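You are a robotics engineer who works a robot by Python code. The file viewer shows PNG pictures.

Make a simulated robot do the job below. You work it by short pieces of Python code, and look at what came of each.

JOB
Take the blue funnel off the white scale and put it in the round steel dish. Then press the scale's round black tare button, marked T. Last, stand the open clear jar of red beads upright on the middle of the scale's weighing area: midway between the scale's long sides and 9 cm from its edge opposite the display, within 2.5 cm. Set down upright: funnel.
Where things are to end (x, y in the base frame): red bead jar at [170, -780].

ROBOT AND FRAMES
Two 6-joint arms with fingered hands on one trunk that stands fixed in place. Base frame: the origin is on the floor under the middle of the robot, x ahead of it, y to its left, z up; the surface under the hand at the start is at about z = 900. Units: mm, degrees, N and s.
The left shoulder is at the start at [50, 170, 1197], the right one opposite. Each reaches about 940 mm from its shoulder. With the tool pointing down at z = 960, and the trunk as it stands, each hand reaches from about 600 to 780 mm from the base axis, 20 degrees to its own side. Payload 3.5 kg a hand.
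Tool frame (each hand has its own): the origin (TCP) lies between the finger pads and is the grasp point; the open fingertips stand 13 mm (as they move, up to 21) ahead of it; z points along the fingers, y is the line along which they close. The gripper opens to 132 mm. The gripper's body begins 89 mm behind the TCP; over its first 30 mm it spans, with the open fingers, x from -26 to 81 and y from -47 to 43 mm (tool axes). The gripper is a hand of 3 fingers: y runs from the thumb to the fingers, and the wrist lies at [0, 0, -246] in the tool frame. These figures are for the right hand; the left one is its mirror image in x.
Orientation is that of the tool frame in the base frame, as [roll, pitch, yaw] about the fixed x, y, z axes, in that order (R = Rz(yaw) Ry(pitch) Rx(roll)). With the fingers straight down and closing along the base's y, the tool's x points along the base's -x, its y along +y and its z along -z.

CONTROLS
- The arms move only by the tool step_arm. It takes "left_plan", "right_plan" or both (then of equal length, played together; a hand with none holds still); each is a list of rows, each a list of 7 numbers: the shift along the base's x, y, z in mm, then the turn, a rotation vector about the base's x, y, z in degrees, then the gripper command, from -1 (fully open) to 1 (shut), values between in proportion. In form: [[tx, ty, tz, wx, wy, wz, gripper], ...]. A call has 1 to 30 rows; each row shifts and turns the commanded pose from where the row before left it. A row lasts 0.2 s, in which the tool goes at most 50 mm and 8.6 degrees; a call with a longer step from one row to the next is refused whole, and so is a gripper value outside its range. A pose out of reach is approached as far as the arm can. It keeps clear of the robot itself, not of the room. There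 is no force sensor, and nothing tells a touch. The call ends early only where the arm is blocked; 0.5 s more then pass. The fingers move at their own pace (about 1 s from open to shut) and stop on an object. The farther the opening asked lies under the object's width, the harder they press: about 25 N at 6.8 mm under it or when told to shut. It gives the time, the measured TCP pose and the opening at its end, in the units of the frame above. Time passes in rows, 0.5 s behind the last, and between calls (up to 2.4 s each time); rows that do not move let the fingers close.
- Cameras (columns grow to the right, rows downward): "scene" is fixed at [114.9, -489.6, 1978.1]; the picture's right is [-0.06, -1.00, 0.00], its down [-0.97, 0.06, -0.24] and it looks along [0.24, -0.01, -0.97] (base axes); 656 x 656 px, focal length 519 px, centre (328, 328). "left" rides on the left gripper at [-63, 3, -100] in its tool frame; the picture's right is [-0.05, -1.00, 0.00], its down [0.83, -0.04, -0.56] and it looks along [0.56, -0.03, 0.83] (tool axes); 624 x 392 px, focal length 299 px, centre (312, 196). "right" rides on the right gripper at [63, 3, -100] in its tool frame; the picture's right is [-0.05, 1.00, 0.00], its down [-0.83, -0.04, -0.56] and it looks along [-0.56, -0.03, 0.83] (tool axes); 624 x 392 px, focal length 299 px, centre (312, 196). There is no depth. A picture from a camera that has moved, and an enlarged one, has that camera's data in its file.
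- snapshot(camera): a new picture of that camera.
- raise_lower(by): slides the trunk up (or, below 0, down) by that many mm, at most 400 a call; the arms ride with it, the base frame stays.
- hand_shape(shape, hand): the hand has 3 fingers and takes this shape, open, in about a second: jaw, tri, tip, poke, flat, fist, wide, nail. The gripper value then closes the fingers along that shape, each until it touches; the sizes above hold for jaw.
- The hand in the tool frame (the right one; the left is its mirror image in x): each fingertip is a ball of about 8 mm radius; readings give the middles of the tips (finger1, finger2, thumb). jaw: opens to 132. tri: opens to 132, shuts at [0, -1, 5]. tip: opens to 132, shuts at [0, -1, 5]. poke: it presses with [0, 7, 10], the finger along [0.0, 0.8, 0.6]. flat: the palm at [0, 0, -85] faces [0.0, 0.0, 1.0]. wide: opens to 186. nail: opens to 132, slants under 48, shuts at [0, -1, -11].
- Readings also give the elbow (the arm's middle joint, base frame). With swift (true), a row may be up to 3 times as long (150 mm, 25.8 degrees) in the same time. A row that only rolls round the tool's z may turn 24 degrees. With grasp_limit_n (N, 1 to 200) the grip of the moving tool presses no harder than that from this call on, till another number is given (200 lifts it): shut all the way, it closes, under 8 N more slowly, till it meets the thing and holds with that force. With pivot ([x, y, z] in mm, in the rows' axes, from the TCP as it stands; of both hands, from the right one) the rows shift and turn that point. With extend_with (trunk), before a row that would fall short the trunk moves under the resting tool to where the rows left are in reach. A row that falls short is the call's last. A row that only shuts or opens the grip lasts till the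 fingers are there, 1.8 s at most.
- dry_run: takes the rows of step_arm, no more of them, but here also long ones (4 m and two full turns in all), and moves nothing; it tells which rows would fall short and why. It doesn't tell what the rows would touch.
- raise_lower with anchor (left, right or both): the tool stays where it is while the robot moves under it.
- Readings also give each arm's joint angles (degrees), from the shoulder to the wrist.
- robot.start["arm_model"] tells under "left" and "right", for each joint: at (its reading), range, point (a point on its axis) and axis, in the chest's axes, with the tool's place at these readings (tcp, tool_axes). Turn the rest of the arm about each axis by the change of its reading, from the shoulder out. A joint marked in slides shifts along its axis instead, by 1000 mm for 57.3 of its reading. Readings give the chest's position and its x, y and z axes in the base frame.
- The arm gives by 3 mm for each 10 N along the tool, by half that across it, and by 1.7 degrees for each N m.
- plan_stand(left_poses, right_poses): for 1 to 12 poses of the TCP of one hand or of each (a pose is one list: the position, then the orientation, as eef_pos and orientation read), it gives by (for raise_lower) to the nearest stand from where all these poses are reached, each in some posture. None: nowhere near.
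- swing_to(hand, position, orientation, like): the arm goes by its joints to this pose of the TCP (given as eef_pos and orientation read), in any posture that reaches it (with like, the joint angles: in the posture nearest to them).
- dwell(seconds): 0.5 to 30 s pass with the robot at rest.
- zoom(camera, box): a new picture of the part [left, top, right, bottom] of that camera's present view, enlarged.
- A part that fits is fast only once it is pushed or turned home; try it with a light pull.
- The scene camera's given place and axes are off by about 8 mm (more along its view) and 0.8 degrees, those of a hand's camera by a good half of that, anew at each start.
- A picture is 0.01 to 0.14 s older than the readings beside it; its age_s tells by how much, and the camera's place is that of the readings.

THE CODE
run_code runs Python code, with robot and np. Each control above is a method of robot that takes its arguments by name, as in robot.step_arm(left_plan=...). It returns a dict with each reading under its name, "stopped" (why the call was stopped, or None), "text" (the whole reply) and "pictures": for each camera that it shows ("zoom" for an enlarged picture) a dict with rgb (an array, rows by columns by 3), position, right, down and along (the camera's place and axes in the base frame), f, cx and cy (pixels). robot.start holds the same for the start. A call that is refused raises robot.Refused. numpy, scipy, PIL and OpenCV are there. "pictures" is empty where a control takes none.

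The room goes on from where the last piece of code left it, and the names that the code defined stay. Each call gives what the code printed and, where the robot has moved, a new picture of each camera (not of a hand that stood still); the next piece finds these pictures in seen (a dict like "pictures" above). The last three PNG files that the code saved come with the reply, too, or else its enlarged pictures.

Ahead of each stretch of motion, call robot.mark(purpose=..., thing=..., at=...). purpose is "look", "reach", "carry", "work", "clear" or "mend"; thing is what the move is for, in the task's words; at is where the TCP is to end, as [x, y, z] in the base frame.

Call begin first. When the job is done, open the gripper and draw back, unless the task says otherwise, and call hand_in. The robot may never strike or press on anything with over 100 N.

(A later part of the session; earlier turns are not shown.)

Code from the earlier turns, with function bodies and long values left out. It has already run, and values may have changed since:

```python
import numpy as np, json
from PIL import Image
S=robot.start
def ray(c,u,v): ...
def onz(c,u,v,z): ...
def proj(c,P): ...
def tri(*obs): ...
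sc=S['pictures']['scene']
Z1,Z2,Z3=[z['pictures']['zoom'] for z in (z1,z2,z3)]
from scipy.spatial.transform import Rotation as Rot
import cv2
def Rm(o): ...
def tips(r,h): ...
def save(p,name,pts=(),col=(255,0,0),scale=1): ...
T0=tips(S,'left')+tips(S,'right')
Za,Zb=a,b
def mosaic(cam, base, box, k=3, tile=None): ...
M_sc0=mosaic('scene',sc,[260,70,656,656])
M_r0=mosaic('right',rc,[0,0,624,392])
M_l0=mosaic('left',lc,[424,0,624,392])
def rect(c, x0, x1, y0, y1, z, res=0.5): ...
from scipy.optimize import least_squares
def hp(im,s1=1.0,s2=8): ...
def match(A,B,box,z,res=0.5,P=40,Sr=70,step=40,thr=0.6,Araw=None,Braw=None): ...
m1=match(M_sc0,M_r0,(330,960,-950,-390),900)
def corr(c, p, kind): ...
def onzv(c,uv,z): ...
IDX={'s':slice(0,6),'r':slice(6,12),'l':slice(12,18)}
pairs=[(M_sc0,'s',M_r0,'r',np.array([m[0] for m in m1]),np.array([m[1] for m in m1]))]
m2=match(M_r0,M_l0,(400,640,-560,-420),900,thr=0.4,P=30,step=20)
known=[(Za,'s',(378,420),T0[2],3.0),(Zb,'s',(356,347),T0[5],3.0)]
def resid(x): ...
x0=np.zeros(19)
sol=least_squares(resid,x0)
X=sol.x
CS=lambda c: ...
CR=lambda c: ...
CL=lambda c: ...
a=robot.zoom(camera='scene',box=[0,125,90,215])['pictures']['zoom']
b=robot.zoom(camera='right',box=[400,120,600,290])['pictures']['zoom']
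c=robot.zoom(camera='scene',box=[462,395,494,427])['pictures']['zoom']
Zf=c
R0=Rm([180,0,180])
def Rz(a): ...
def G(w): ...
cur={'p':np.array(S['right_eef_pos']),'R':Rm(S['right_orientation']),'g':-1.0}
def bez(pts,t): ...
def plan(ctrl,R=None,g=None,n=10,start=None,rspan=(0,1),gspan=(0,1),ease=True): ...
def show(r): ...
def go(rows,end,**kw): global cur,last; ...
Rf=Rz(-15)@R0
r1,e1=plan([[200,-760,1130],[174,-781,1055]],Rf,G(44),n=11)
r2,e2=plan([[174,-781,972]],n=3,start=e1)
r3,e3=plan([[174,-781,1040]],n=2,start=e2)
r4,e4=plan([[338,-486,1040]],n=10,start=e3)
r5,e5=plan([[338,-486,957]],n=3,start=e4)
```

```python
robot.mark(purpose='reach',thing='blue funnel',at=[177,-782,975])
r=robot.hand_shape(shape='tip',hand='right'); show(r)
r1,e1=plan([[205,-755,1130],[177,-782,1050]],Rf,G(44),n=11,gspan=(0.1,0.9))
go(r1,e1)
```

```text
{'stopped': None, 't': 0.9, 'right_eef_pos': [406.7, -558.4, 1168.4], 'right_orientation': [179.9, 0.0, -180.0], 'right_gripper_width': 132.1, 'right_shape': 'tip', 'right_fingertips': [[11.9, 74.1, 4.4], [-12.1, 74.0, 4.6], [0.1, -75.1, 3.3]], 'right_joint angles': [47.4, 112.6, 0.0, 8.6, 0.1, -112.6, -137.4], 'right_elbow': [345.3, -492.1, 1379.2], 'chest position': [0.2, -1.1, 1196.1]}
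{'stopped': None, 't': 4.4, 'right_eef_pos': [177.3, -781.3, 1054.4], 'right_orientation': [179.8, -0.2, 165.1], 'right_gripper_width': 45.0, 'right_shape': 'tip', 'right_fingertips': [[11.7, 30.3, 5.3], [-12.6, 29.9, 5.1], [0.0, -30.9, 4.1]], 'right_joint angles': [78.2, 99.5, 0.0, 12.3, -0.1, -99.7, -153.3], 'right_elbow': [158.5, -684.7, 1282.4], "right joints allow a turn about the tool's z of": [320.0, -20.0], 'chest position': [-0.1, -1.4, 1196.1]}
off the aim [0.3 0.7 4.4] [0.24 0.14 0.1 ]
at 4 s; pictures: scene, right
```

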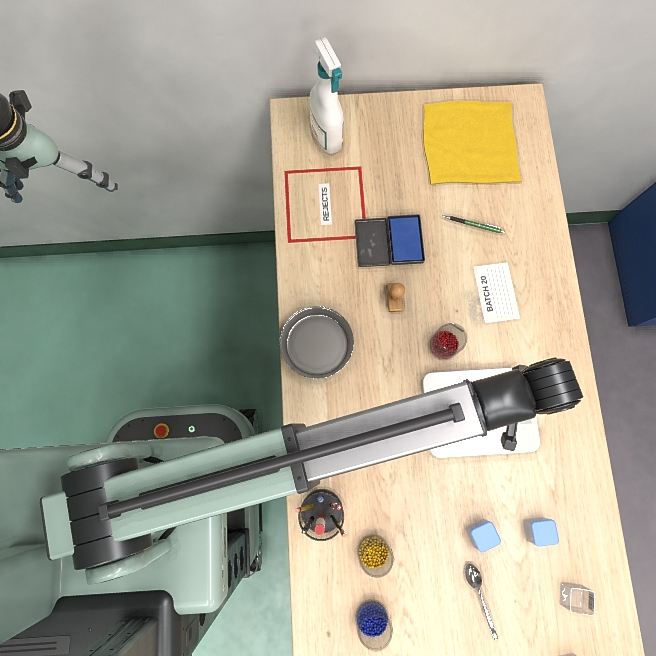

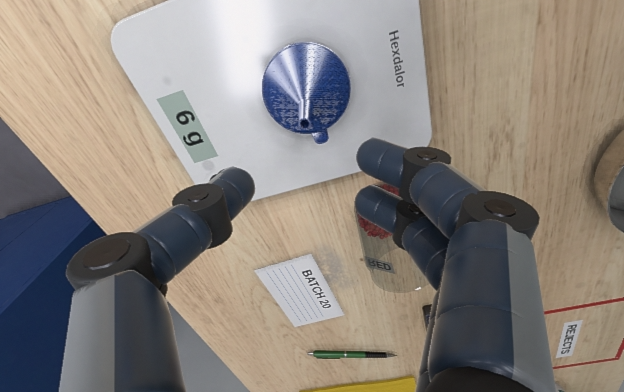

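```python
r=robot.snapshot(camera='right'); print(r['text']); rc1=r['pictures']['right']; print({a:b for a,b in rc1.items() if a!='rgb'}, seen['right']['position'])
M_r1=mosaic('right',rc1,[0,0,624,392])
M_sc1=mosaic('scene',sc,[260,70,656,656])
Image.fromarray(M_r1['rgb']).save('a.png')
Zs1=robot.zoom(camera='right',box=[228,35,388,155])['pictures']['zoom']; save(Zs1,'b.png',scale=2)
ims=[rect(c,50,750,-1050,-400,903,1.0) for c in (CS(M_sc0),CR(M_r1))]
Image.fromarray(np.hstack(ims)).save('c.png')
```

```text
taken
{'position': array([ 118.7, -763.1, 1154.1]), 'right': array([0.31, 0.95, 0.  ]), 'down': array([ 0.79, -0.26,  0.55]), 'along': array([ 0.53, -0.17, -0.83]), 'f': 299.2, 'cx': 312.0, 'cy': 196.0, 'age_s': 0.045} [ 118.7 -763.1 1154.1]
at 4 s; pictures: a.png, b.png, c.png
```

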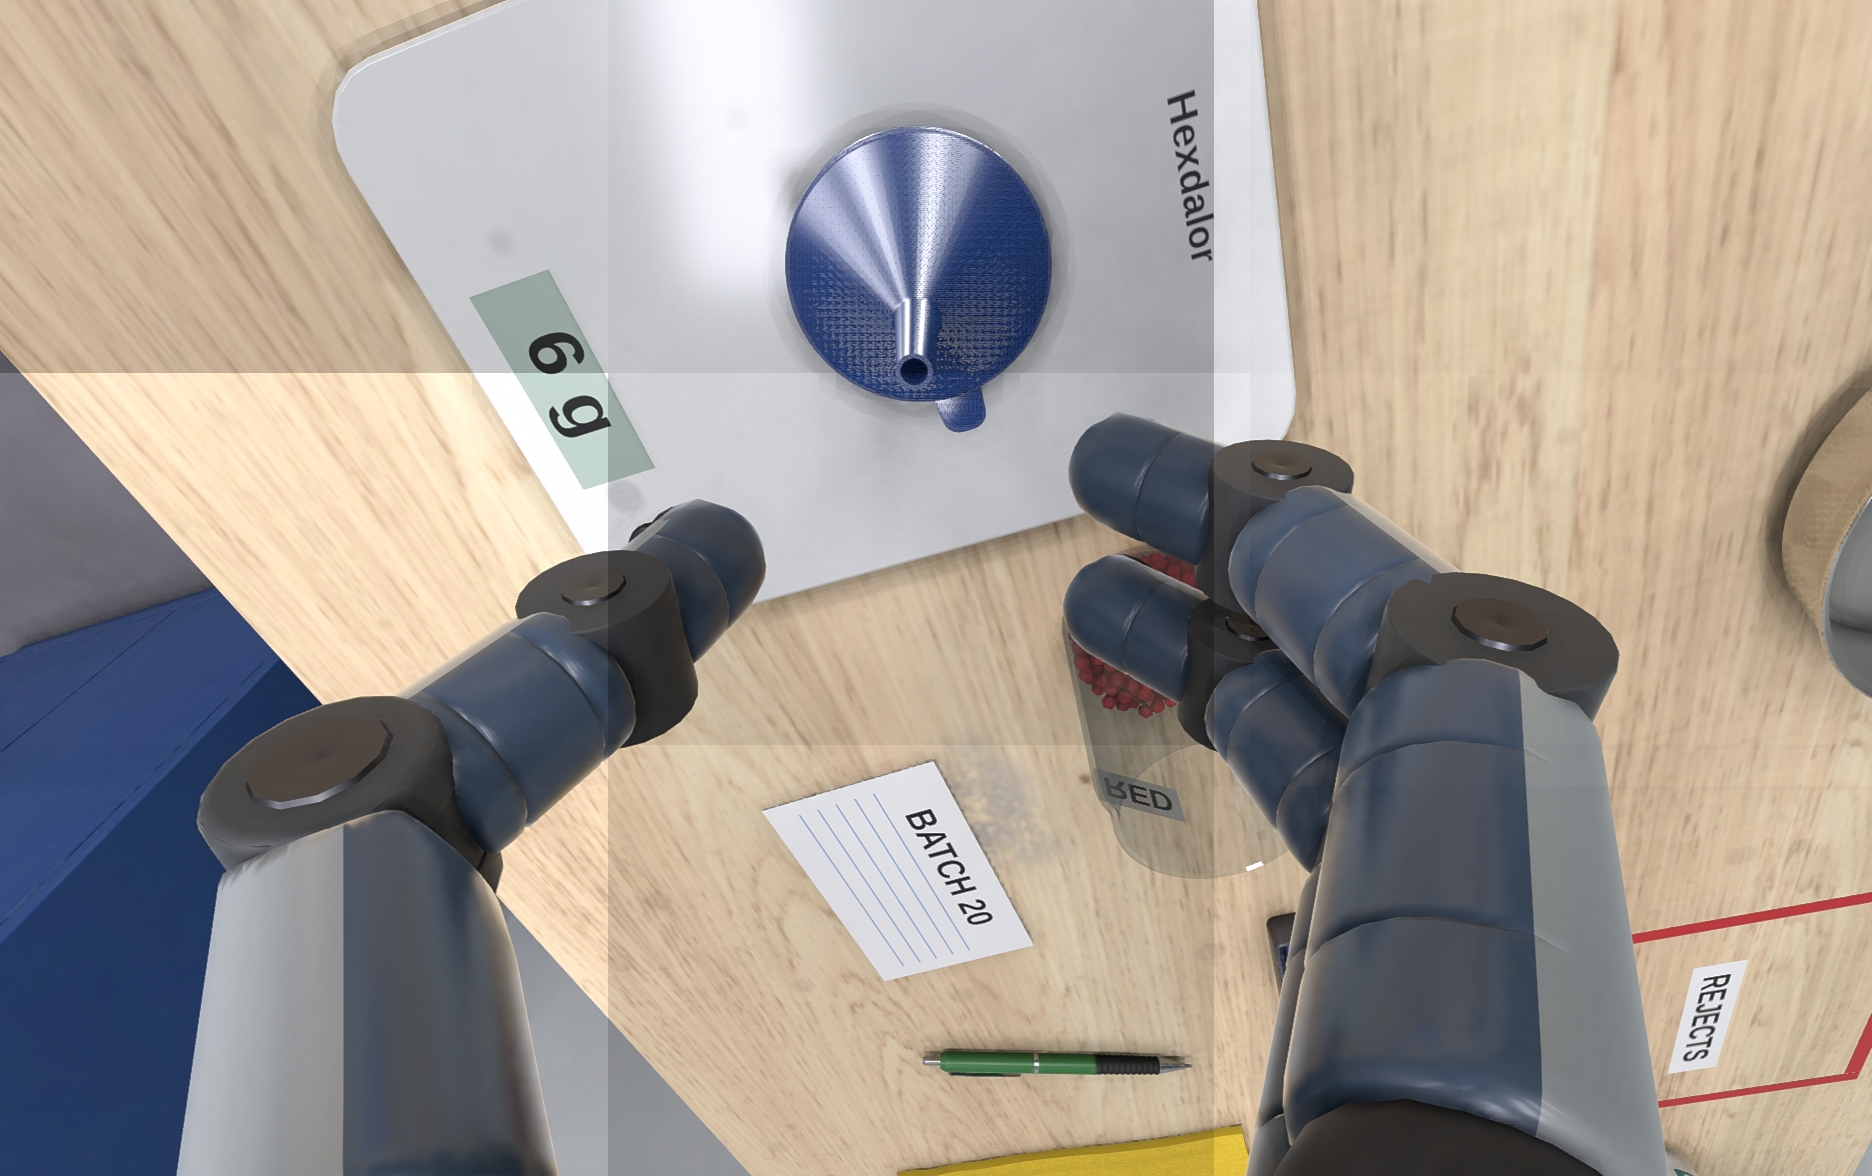

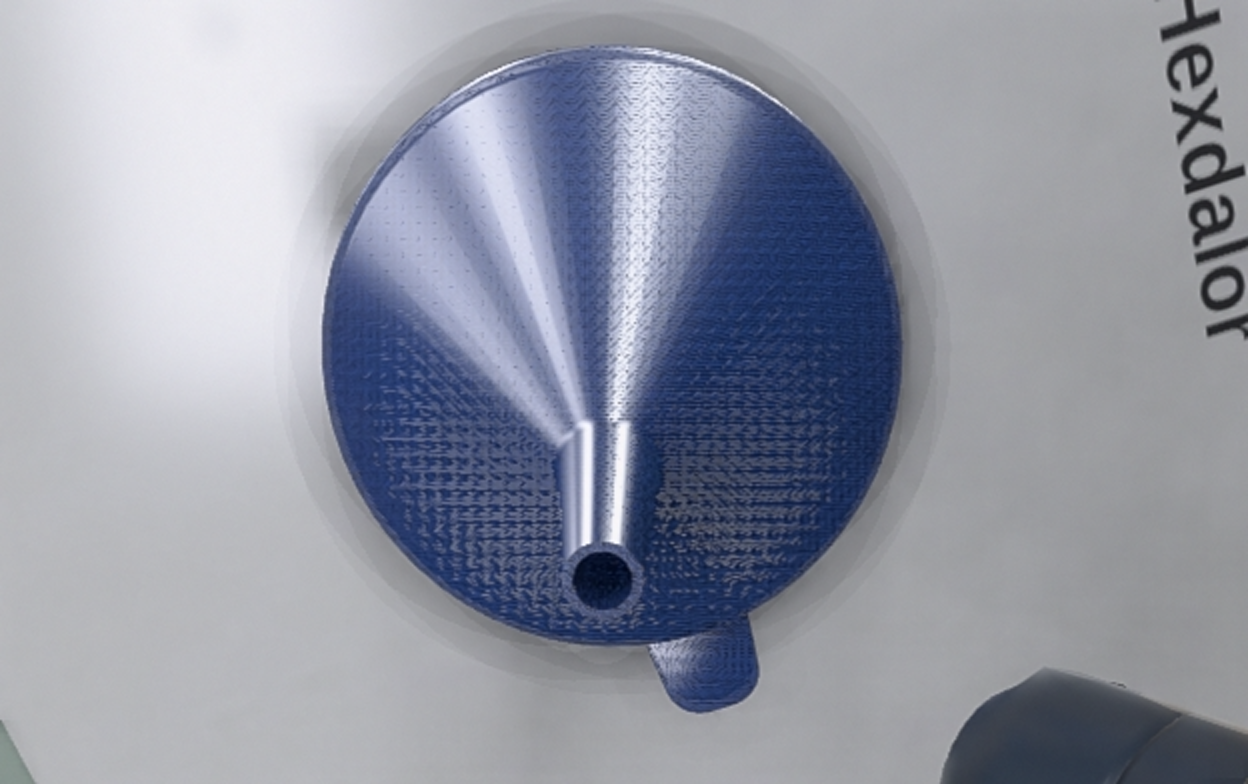

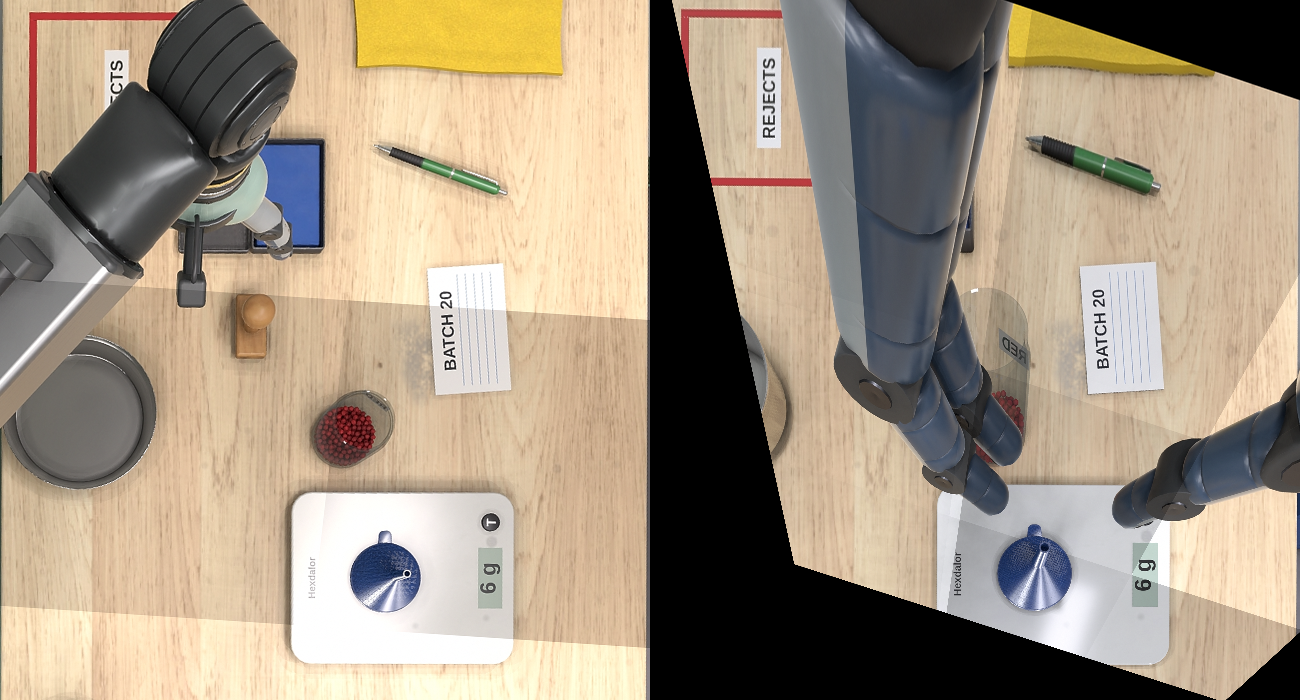

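```python
def addpair(A,ka,B,kb,box,**kw):
    A2=corr(A,X[IDX[ka]],ka);B2=corr(B,X[IDX[kb]],kb)
    m=match(A2,B2,box,X[18],Sr=24,**kw)
    d=np.array([mm[3]-mm[2] for mm in m]); med=np.median(d,0)
    m=[mm for mm,dd in zip(m,d) if np.linalg.norm(dd-med)<6]
    print(len(m),med)
    return (A,ka,B,kb,np.array([mm[0] for mm in m]),np.array([mm[1] for mm in m]))
pairs=[addpair(M_sc1,'s',M_r0,'r',(330,900,-950,-400),thr=0.7),
       addpair(M_r0,'r',M_l0,'l',(410,640,-560,-420),thr=0.5,P=30,step=20),
       addpair(M_sc0,'s',M_r1,'r',(270,700,-1020,-420),thr=0.6),
       addpair(M_sc0,'s',M_r1,'r',(90,300,-670,-500),thr=0.6),
       addpair(M_sc0,'s',M_r1,'r',(20,300,-1020,-925),thr=0.6,step=25),
       addpair(M_r0,'r',M_r1,'r',(340,720,-950,-420),thr=0.6)]
def fit():
    global X
    sol=least_squares(resid,X);X=sol.x
    print(X,'\n',np.sqrt(np.diag(np.linalg.inv(sol.jac.T@sol.jac))))
    for A,ka,B,kb,ua,ub in pairs:
        d=(onzv(corr(A,X[IDX[ka]],ka),ua,X[18])-onzv(corr(B,X[IDX[kb]],kb),ub,X[18]))[:,:2];print(np.median(abs(d),0),end=' ')
    print()
fit()
c=CR(M_r1)
T1=tips(last,'right')
print([proj(c,t) for t in T1],[proj(M_r1,t) for t in T1])
print('spout top',tri((CS(Zf),404,300),(CR(Zs1),301.3,290)))
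print('junction',tri((CS(Zf),322,320),(CR(Zs1),304,236)))
print('display',tri((CS(Z1),515,394),(c,549,270)),tri((CS(Z1),570,391),(c,470,297)),tri((CS(Z1),495,253),(c,655,468)),tri((CS(Z1),550,251),(c,584,489)))
print('smudge',tri((CS(Z1),376,446),(c,736,116)))
```

```text
310 [ 0.11 -0.13  0.  ]
85 [-0.02 -0.01  0.  ]
143 [-0.44 -2.51  0.  ]
17 [ 0.46 -3.    0.  ]
20 [-0.19 -1.65  0.  ]
77 [ 1.49 -2.51  0.  ]
[  3.14  -0.13   6.14  -0.75  -0.07   0.17   0.31   0.99  -8.54   0.06
   0.17  -0.33  -2.5   -3.68  -3.82  -0.01   0.13  -0.48 901.43] 
 [1.62 2.   2.24 0.08 0.09 0.07 1.45 1.45 2.47 0.03 0.05 0.06 1.81 2.32
 2.26 0.18 0.17 0.18 2.53]
[0.28 0.23] [0.1  0.04] [0.27 0.09] [0.03 0.07] [0.24 0.04] [0.27 0.13] 
[array([1150.64,  452.22]), array([1134.26,  599.65]), array([719.71, 547.36])] [array([1171.38,  447.38]), array([1152.8,  605.2]), array([709.53, 552.17])]
spout top (array([ 171.8, -783.4,  994. ]), [0.0, 0.0])
junction (array([ 172.1, -783.3,  960.9]), [0.3, 0.3])
display (array([ 142.5, -876.6,  917.2]), [0.1, 0.1]) (array([ 142.2, -899.6,  918.8]), [0.2, 0.2]) (array([ 202.6, -876.3,  918.1]), [0.1, 0.1]) (array([ 202. , -899.6,  919.1]), [0.1, 0.1])
smudge (array([ 124.3, -814.6,  916.9]), [0.2, 0.2])
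at 4 s; pictures: none, as the robot has not moved
```

```python
Zt=robot.zoom(camera='right',box=[195,115,435,265])['pictures']['zoom']
Zt1=robot.zoom(camera='right',box=[330,130,450,240])['pictures']['zoom']
Zt2=robot.zoom(camera='right',box=[170,140,290,250])['pictures']['zoom']
def circ(c,P,r,n=40):
    o=c['position'];d=(P-o)/np.linalg.norm(P-o);a=np.cross(d,[1,0,0]);a/=np.linalg.norm(a);b=np.cross(d,a)
    return [P+r*(np.cos(t)*a+np.sin(t)*b) for t in np.linspace(0,2*np.pi,n,endpoint=False)]
def dots(p,name,pts,scale=1,col=(255,0,0)):
    im=np.ascontiguousarray(p['rgb']).copy()
    if scale!=1: im=cv2.resize(im,None,fx=scale,fy=scale,interpolation=cv2.INTER_CUBIC)
    for P in pts:
        u,v=proj(p,P)*scale; cv2.circle(im,(int(round(u-.5)),int(round(v-.5))),1,col,-1)
    Image.fromarray(im).save(name)
for z,n in ((Zt1,'a.png'),(Zt2,'b.png')):
    c=CR(z); dots(c,n,sum([circ(c,t,8)+[t] for t in T1],[]),scale=2); print(z['rgb'].shape,z['f'])
```

```text
(392, 624, 3) 1066.3
(392, 624, 3) 1066.3
at 4 s; pictures: a.png, b.png
```

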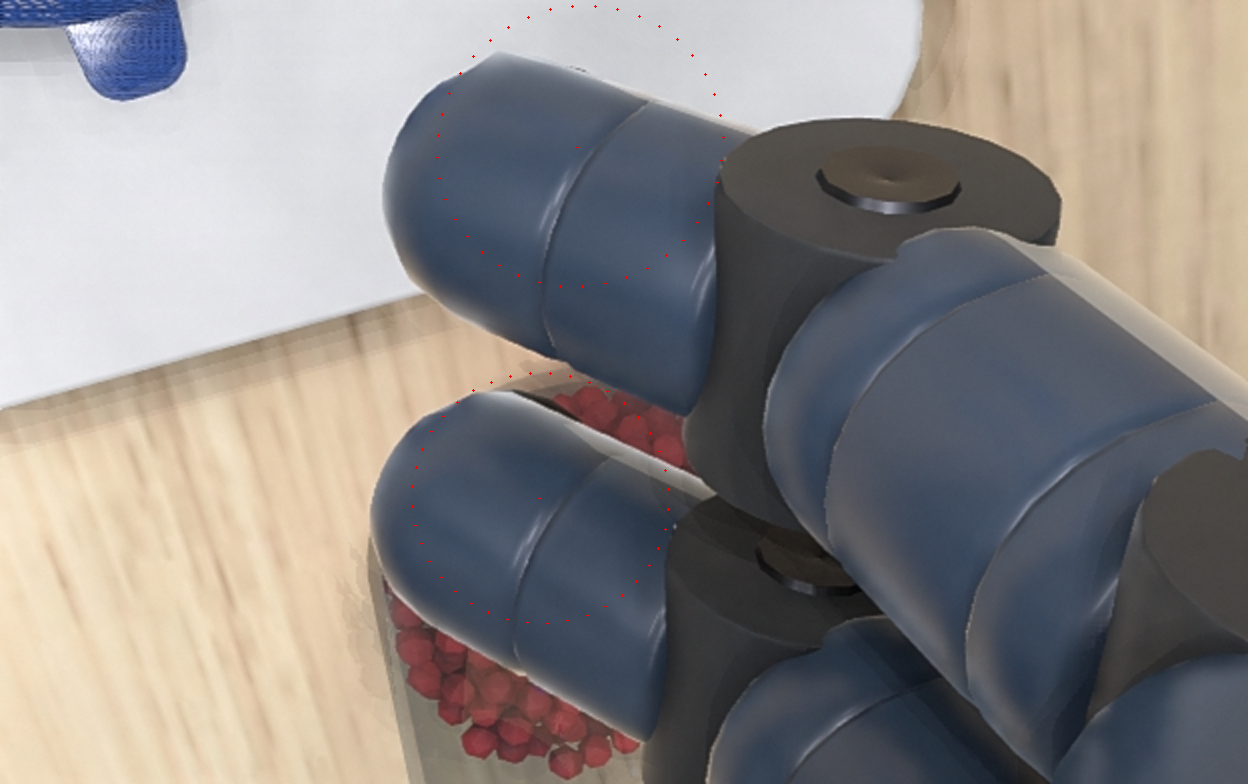

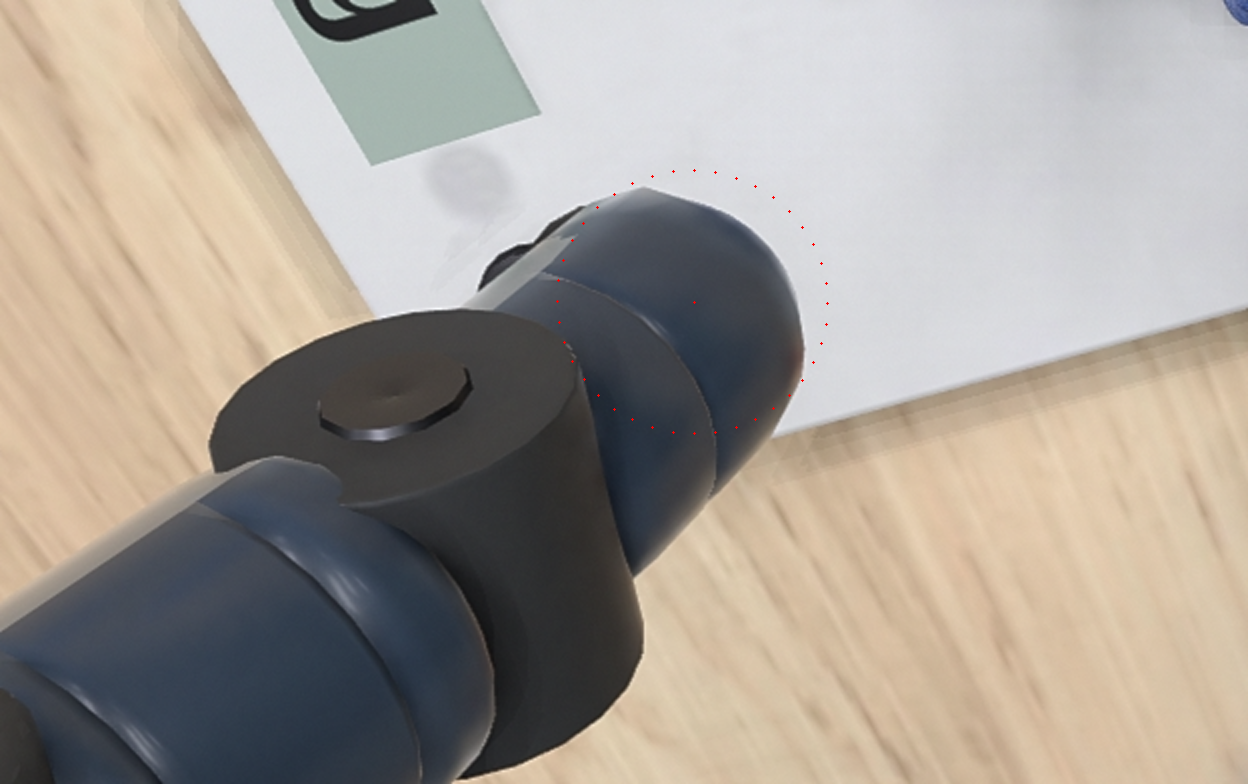

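```python
tipobs=[(Zt1,(261,95),T1[0]),(Zt1,(247.5,257.5),T1[1]),(Zt2,(336,161),T1[2])]
_res=resid
def resid(x):
    r=[_res(x)]
    for c,uv,P in tipobs:
        c2=corr(c,x[6:12],'r'); w=(P-c2['position'])@c2['along']
        r.append((proj(c2,P)-np.array(uv))*w/c['f']/0.9)
    return np.concatenate(r)
fit()
c=CR(M_r1)
top=tri((CS(Zf),404,300),(CR(Zs1),301.3,290));jn=tri((CS(Zf),322,320),(CR(Zs1),304,236));print(top,jn)
print('display',tri((CS(Z1),515,394),(c,549,270)),tri((CS(Z1),550,251),(c,584,489)))
sp_xy=(top[0][:2]+jn[0][:2])/2
tg=np.r_[sp_xy,jn[0][2]+13+5]-Rf@np.array([5,-0.5,0])
print('target',tg)
cur['p']=np.array(last['right_eef_pos'])
robot.mark(purpose='reach',thing='blue funnel',at=[float(v) for v in tg])
rows,e=plan([[tg[0],tg[1],1020],tg],g=G(34),n=5)
go(rows,e)
Zg=robot.zoom(camera='right',box=[215,105,415,250])['pictures']['zoom']; save(Zg,'a.png',scale=2)
```

```text
[  2.64   1.82   6.06  -0.74  -0.15   0.18   2.37  -0.3  -10.72   0.05
   0.19  -0.33  -3.47  -2.22  -3.31  -0.12   0.09  -0.43 903.3 ] 
 [1.45 1.63 1.39 0.08 0.08 0.04 0.47 0.5  1.67 0.03 0.03 0.03 1.49 2.12
 1.91 0.17 0.17 0.17 1.62]
[0.28 0.22] [0.12 0.04] [0.28 0.07] [0.03 0.08] [0.23 0.06] [0.3  0.12] 
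(array([ 170.1, -780.6,  995.9]), [0.0, 0.0]) (array([ 170.4, -780.5,  962.8]), [0.3, 0.3])
display (array([ 140.9, -873.6,  919. ]), [0.1, 0.1]) (array([ 200.3, -896.5,  920.9]), [0.1, 0.1])
target [ 175.21 -781.36  980.8 ]
{'stopped': None, 't': 5.9, 'right_eef_pos': [176.2, -780.6, 978.3], 'right_orientation': [179.8, -0.2, 165.1], 'right_gripper_width': 34.5, 'right_shape': 'tip', 'right_fingertips': [[11.8, 24.2, 5.2], [-12.1, 25.3, 4.3], [-0.1, -26.5, 4.2]], 'right_joint angles': [78.3, 92.7, 0.0, 11.7, -0.1, -92.9, -153.4], 'right_elbow': [157.5, -683.0, 1218.2], "right joints allow a turn about the tool's z of": [320.0, -10.0], 'chest position': [-0.1, -1.4, 1196.1]}
off the aim [ 0.99  0.76 -2.5 ] [0.24 0.14 0.1 ]
at 6 s; pictures: scene, right, a.png
```

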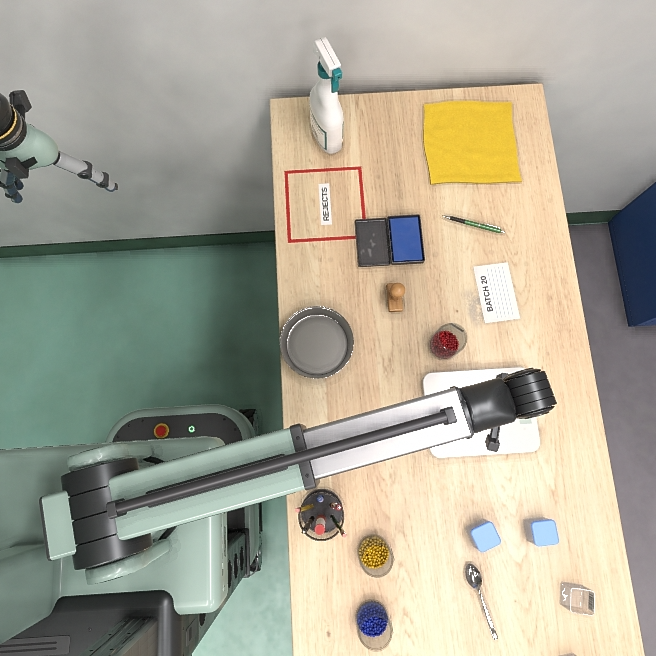

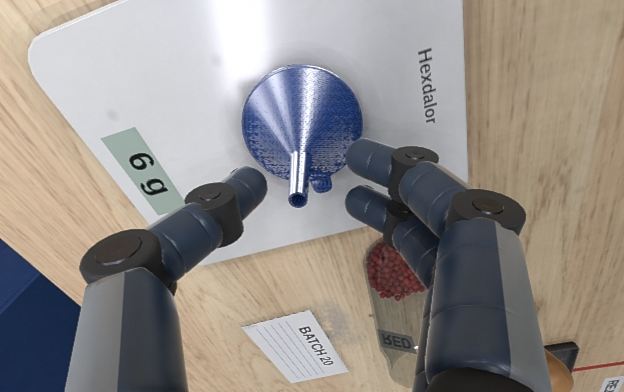

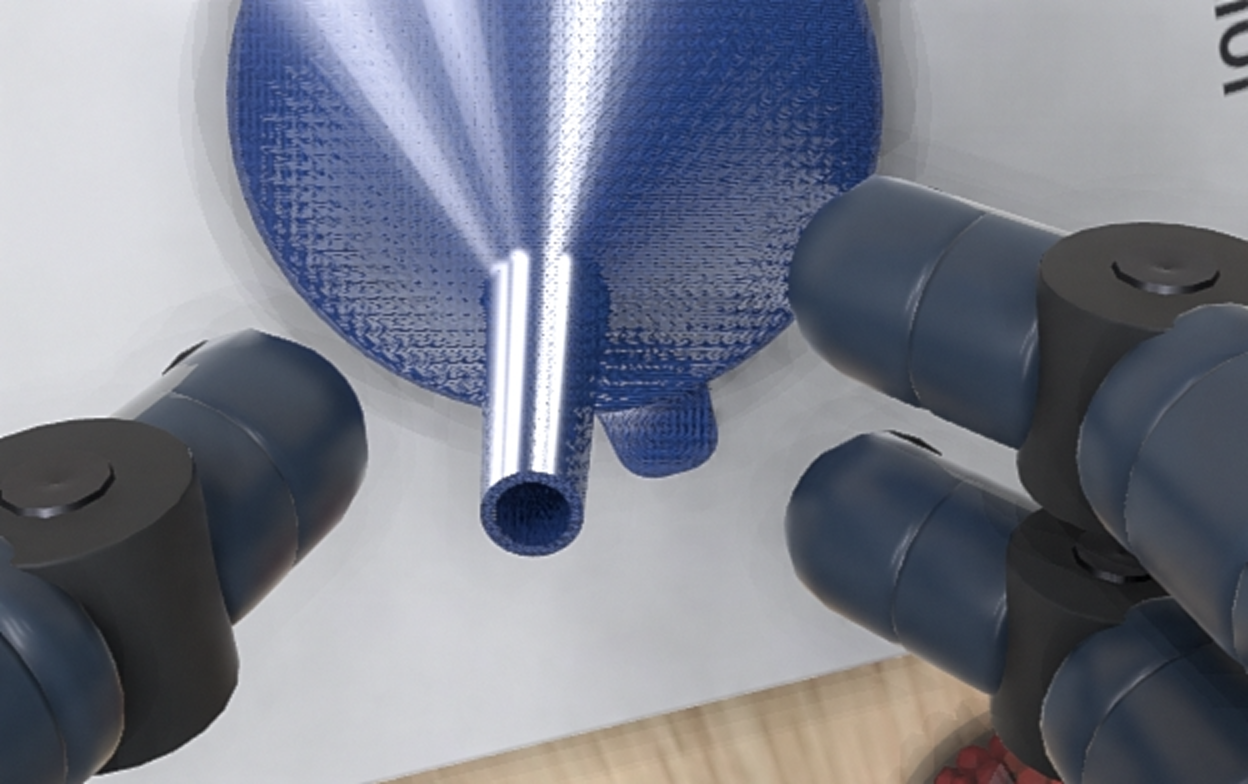

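```python
def totool(r,P): return Rm(r['right_orientation']).T@(np.array(P)-np.array(r['right_eef_pos']))
t2=tri((CS(Zf),404,300),(CR(Zs1),301.3,290),(CR(Zg),266.2,256.5)); print(t2,totool(last,t2[0]))
j2=tri((CS(Zf),322,320),(CR(Zs1),304,236),(CR(Zg),273,150)); print(j2,totool(last,j2[0]))
for z in (973.3,): 
    print(totool(last,onz(CR(Zg),266.2,256.5,t2[0][2])),totool(last,onz(CR(Zg),273,150,j2[0][2])))
T2=tips(last,'right');c=CR(Zg)
dots(c,'a.png',sum([circ(c,t,8)+[t] for t in T2],[])+[np.r_[t2[0][:2],z] for z in np.arange(920,997,2)]+[np.r_[t2[0][:2]+35*np.array([np.cos(a),np.sin(a)]),921] for a in np.linspace(0,6.28,80)],scale=2)
M_r2=mosaic('right',seen['right'],[0,0,624,392]); Image.fromarray(M_r2['rgb']).save('b.png')
```

```text
(array([ 170.5, -781. ,  993.4]), [0.4, 0.5, 0.4]) [  5.46  -1.8  -15.09]
(array([ 170.6, -780.9,  960.6]), [0.3, 0.6, 0.4]) [ 5.27 -1.79 17.71]
[  5.96  -1.7  -15.09] [ 5.65 -1.8  17.71]
at 6 s; pictures: a.png, b.png
```

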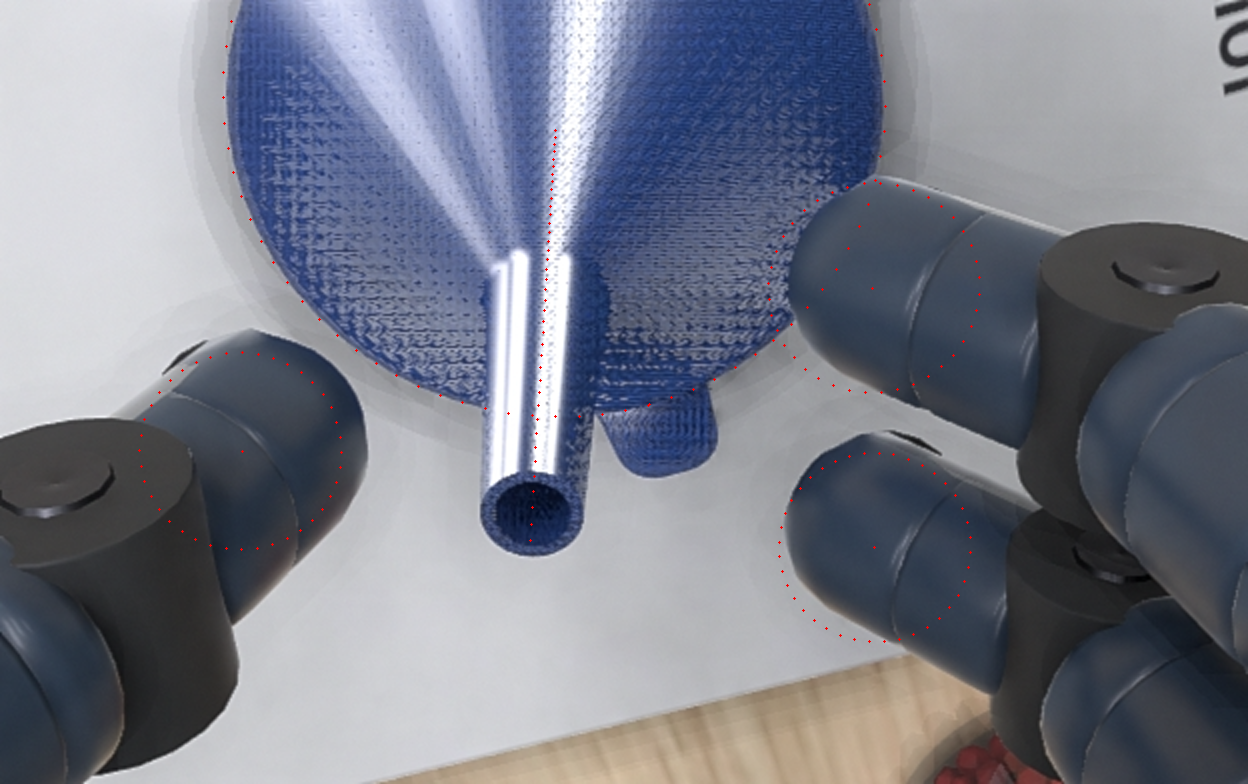

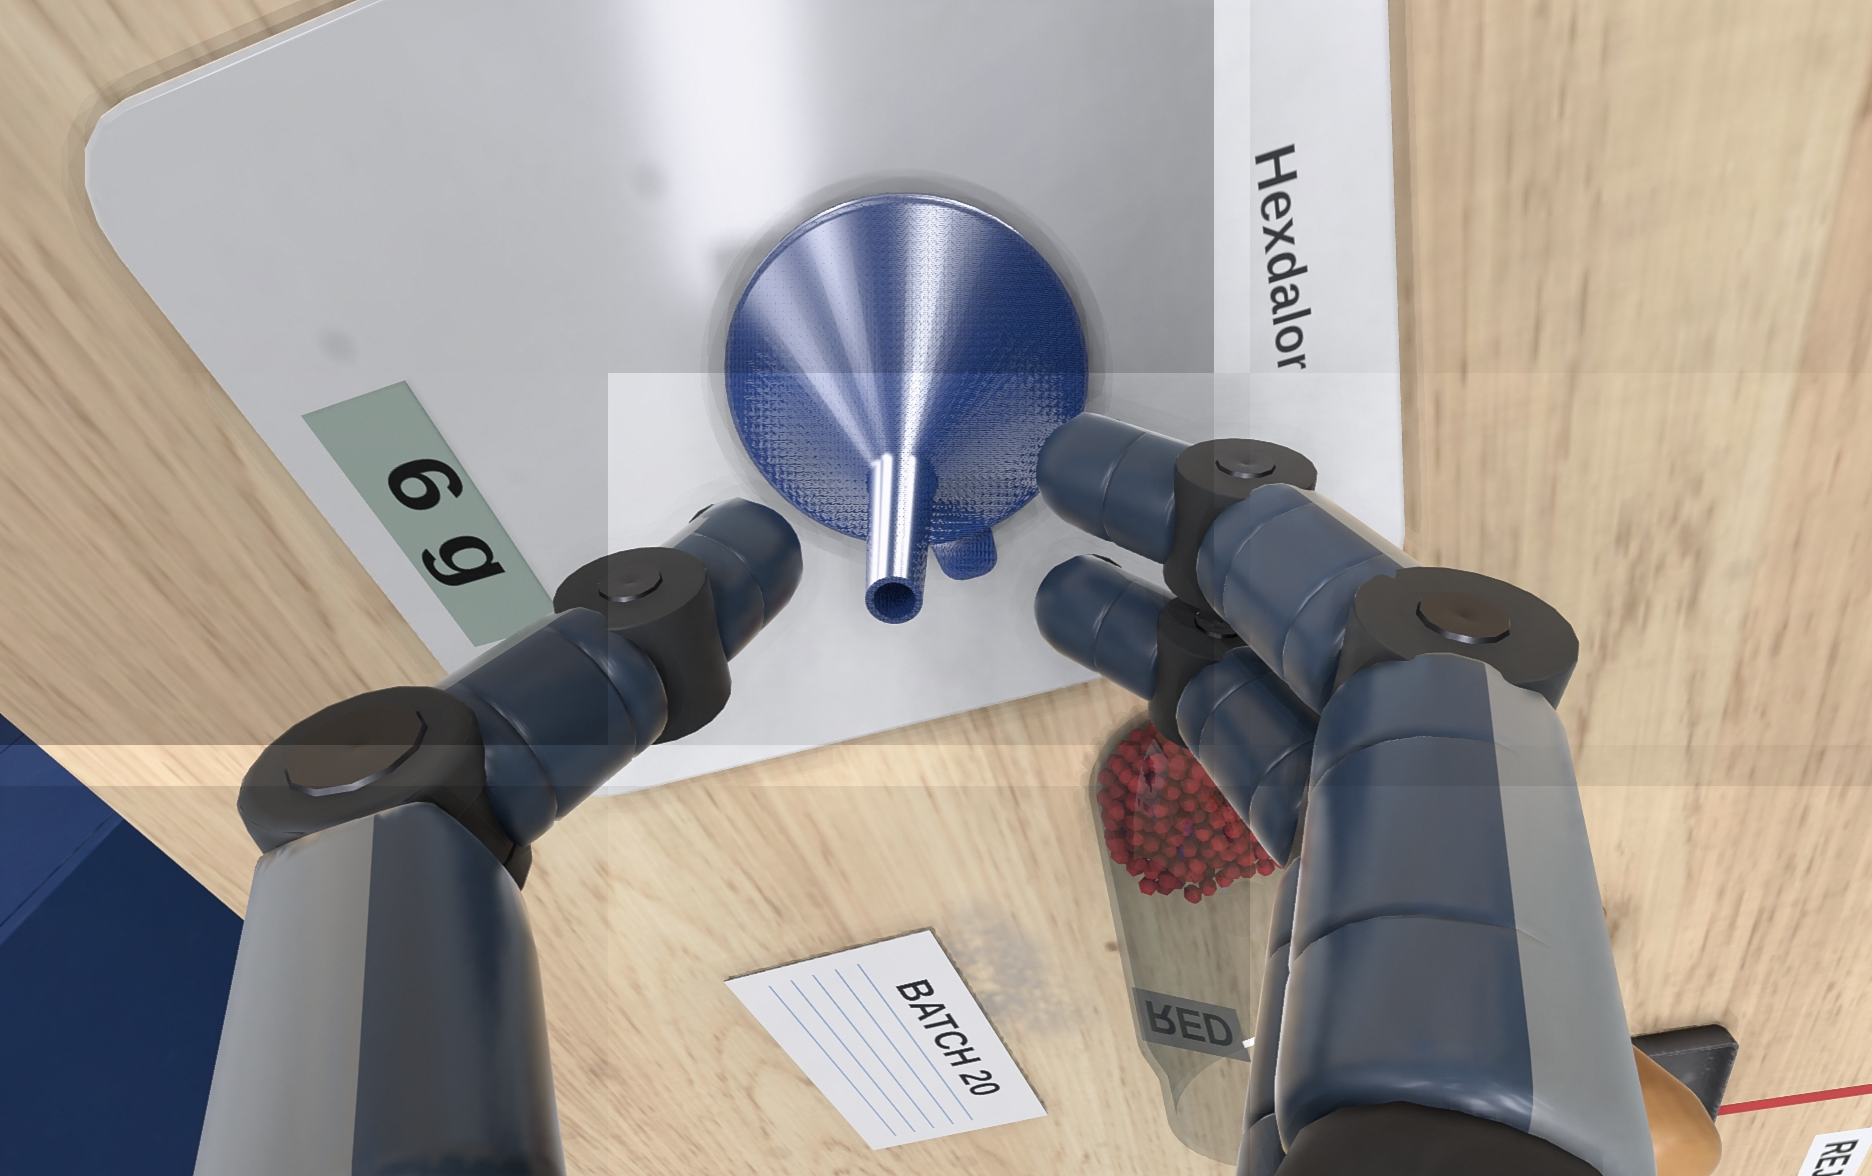

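```python
cmd=np.array([177,-782,1050])+(tg-np.array([177.3,-781.3,1054.4]))
cur['p']=cmd.copy()
d=Rf@np.array([0.7,-1.9,0])
rows=[[*map(float,d),0,0,0,G(20)],[0,0,0,0,0,0,1.0]]
go(rows,{'p':cmd+d,'R':Rf,'g':1.0},grasp_limit_n=8)
Zg2=robot.zoom(camera='right',box=[215,85,415,230])['pictures']['zoom']; save(Zg2,'a.png',scale=2)
```

```text
{'stopped': None, 't': 7.9, 'right_eef_pos': [175.4, -781.7, 979.0], 'right_orientation': [179.8, -0.2, 165.1], 'right_gripper_width': 3.9, 'right_shape': 'tip', 'right_fingertips': [[12.2, 8.3, 5.3], [-11.5, 3.3, 3.0], [0.3, -10.3, 3.3]], 'right_joint angles': [78.5, 92.7, 0.0, 11.8, -0.1, -93.0, -153.5], 'right_elbow': [154.6, -685.1, 1222.9], "right joints allow a turn about the tool's z of": [320.0, -10.0], 'chest position': [-0.1, -1.4, 1196.1]}
off the aim [1.66 2.02 2.6 ] [0.24 0.14 0.1 ]
at 8 s; pictures: scene, right, a.png
```

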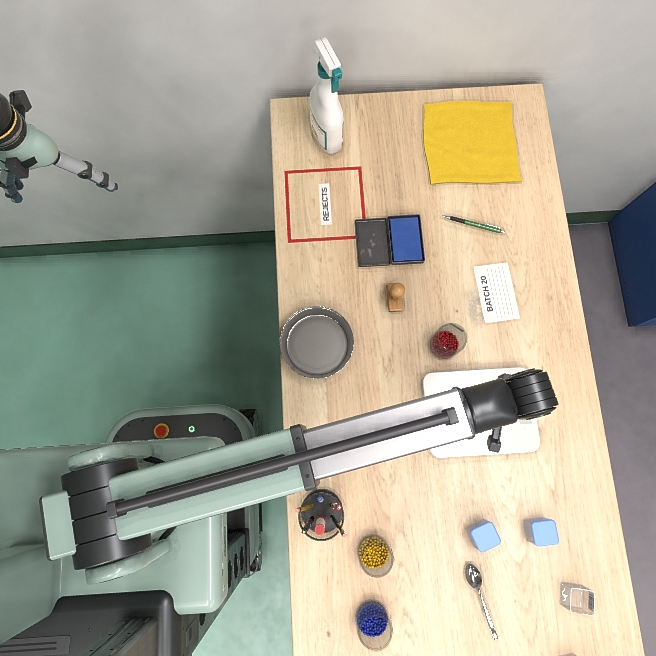

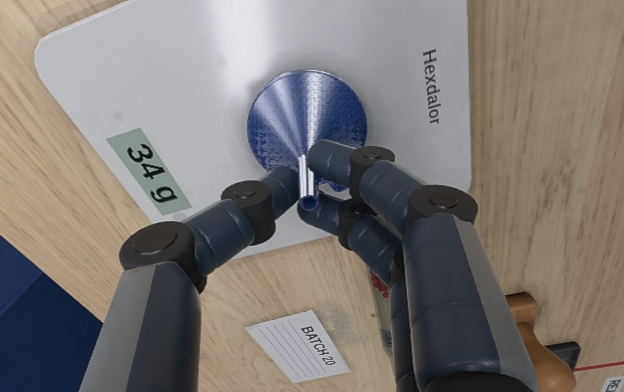

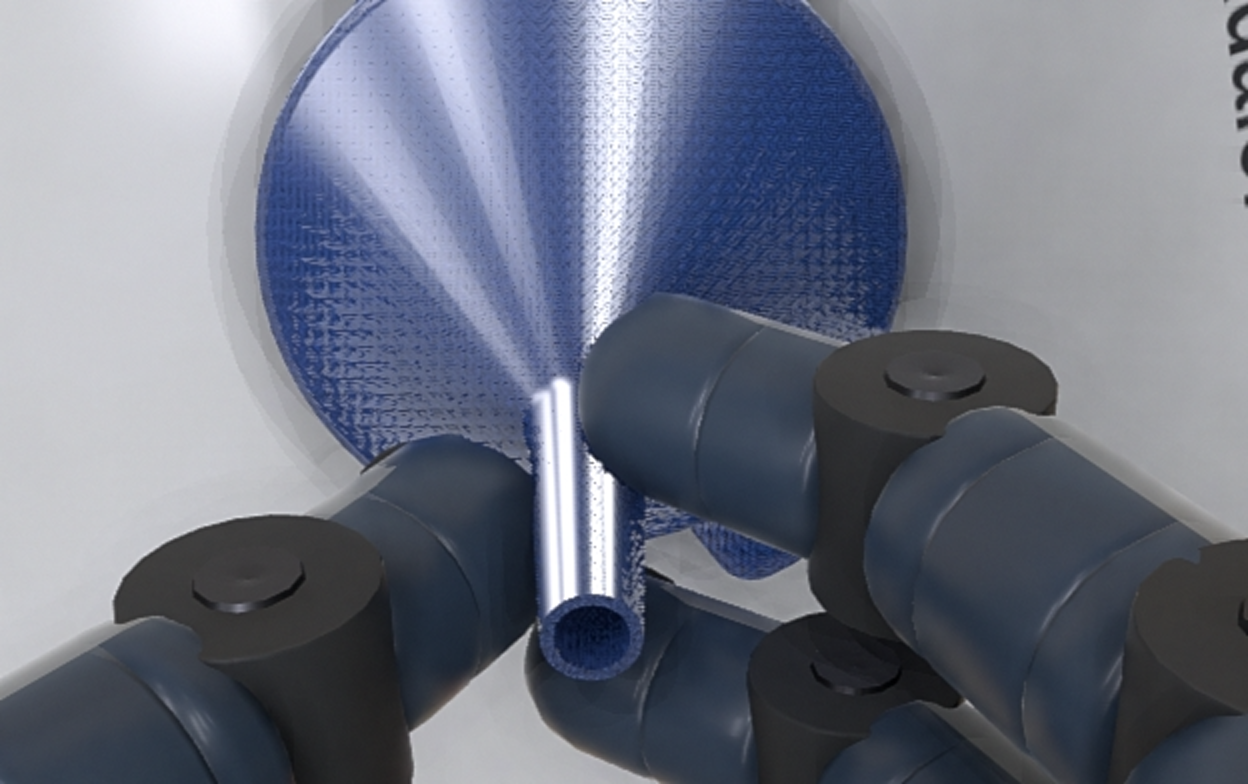

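```python
Zd=robot.zoom(camera='scene',box=[270,295,365,390])['pictures']['zoom']
Zd0=Z3
# rim points: scene (first zoom), right hand at start, left hand
c3=CS(Z3); cr=CR(M_r0); cl=CL(M_l0)
rim=[(c3,p) for p in [(330,98),(430,126),(500,203),(529,310),(498,420),(420,497),(310,527),(200,501),(130,440)]]
rim+=[(cr,(u*1.5,v*1.5)) for u,v in [(626,5),(660,78),(720,122),(770,132),(840,112),(900,62),(934,5)]]
rim+=[(cl,p) for p in [(440,567),(500,585),(527,635),(505,690),(440,745)]]
def rr(x): return [np.linalg.norm(onz(c,*p,x[2])[:2]-x[:2])-x[3] for c,p in rim]
s=least_squares(rr,[331,-479,940,72]);print('rim',s.x,np.round(s.fun,1))
fl=[(c3,p) for p in [(320,151),(410,180),(470,243),(492,330),(465,423),(400,484),(305,507),(220,484),(150,410),(131,330)]]
fl+=[(cr,(u*1.5,v*1.5)) for u,v in [(646,3),(690,76),(750,99),(820,82),(886,5)]]
def rr2(x): return [np.linalg.norm(onz(c,*p,x[2])[:2]-x[:2])-x[3] for c,p in fl]
s2=least_squares(rr2,[331,-479,910,62]);print('floor',s2.x,np.round(s2.fun,1))
save(Zd,'b.png')
robot.mark(purpose='carry',thing='blue funnel',at=[340,-486,963])
rows,e=plan([cur['p']+[3,6,50]],n=4)
go(rows,e)
Zg3=robot.zoom(camera='right',box=[190,40,430,230])['pictures']['zoom']; save(Zg3,'a.png',scale=2)
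```

```text
rim [ 327.57 -478.72  943.64   74.57] [-0.2  1.7  0.3  0.1 -0.1 -0.1 -0.2  0.2  0.2  0.2 -0.4 -1.2 -0.3  0.
  0.5 -0.2 -0.  -0.5  0.3  0.4 -0.7]
floor [ 327.56 -478.93  912.92   63.37] [-0.2 -0.5 -0.4 -0.4 -0.1 -0.  -0.   0.2 -0.3 -0.5  1.2  0.3 -0.5  0.6
  0.6]
{'stopped': None, 't': 9.3, 'right_eef_pos': [177.6, -777.1, 1027.0], 'right_orientation': [179.8, -0.2, 165.1], 'right_gripper_width': 2.6, 'right_shape': 'tip', 'right_fingertips': [[11.8, 9.7, 5.8], [-12.0, 5.3, 3.8], [0.3, -10.6, 3.8]], 'right_joint angles': [78.1, 97.2, 0.0, 11.7, -0.1, -97.5, -153.2], 'right_elbow': [156.0, -679.8, 1262.0], "right joints allow a turn about the tool's z of": [320.0, -20.0], 'chest position': [-0.1, -1.4, 1196.1]}
off the aim [0.86 0.62 0.6 ] [0.24 0.14 0.1 ]
at 9 s; pictures: scene, right, b.png, a.png
```

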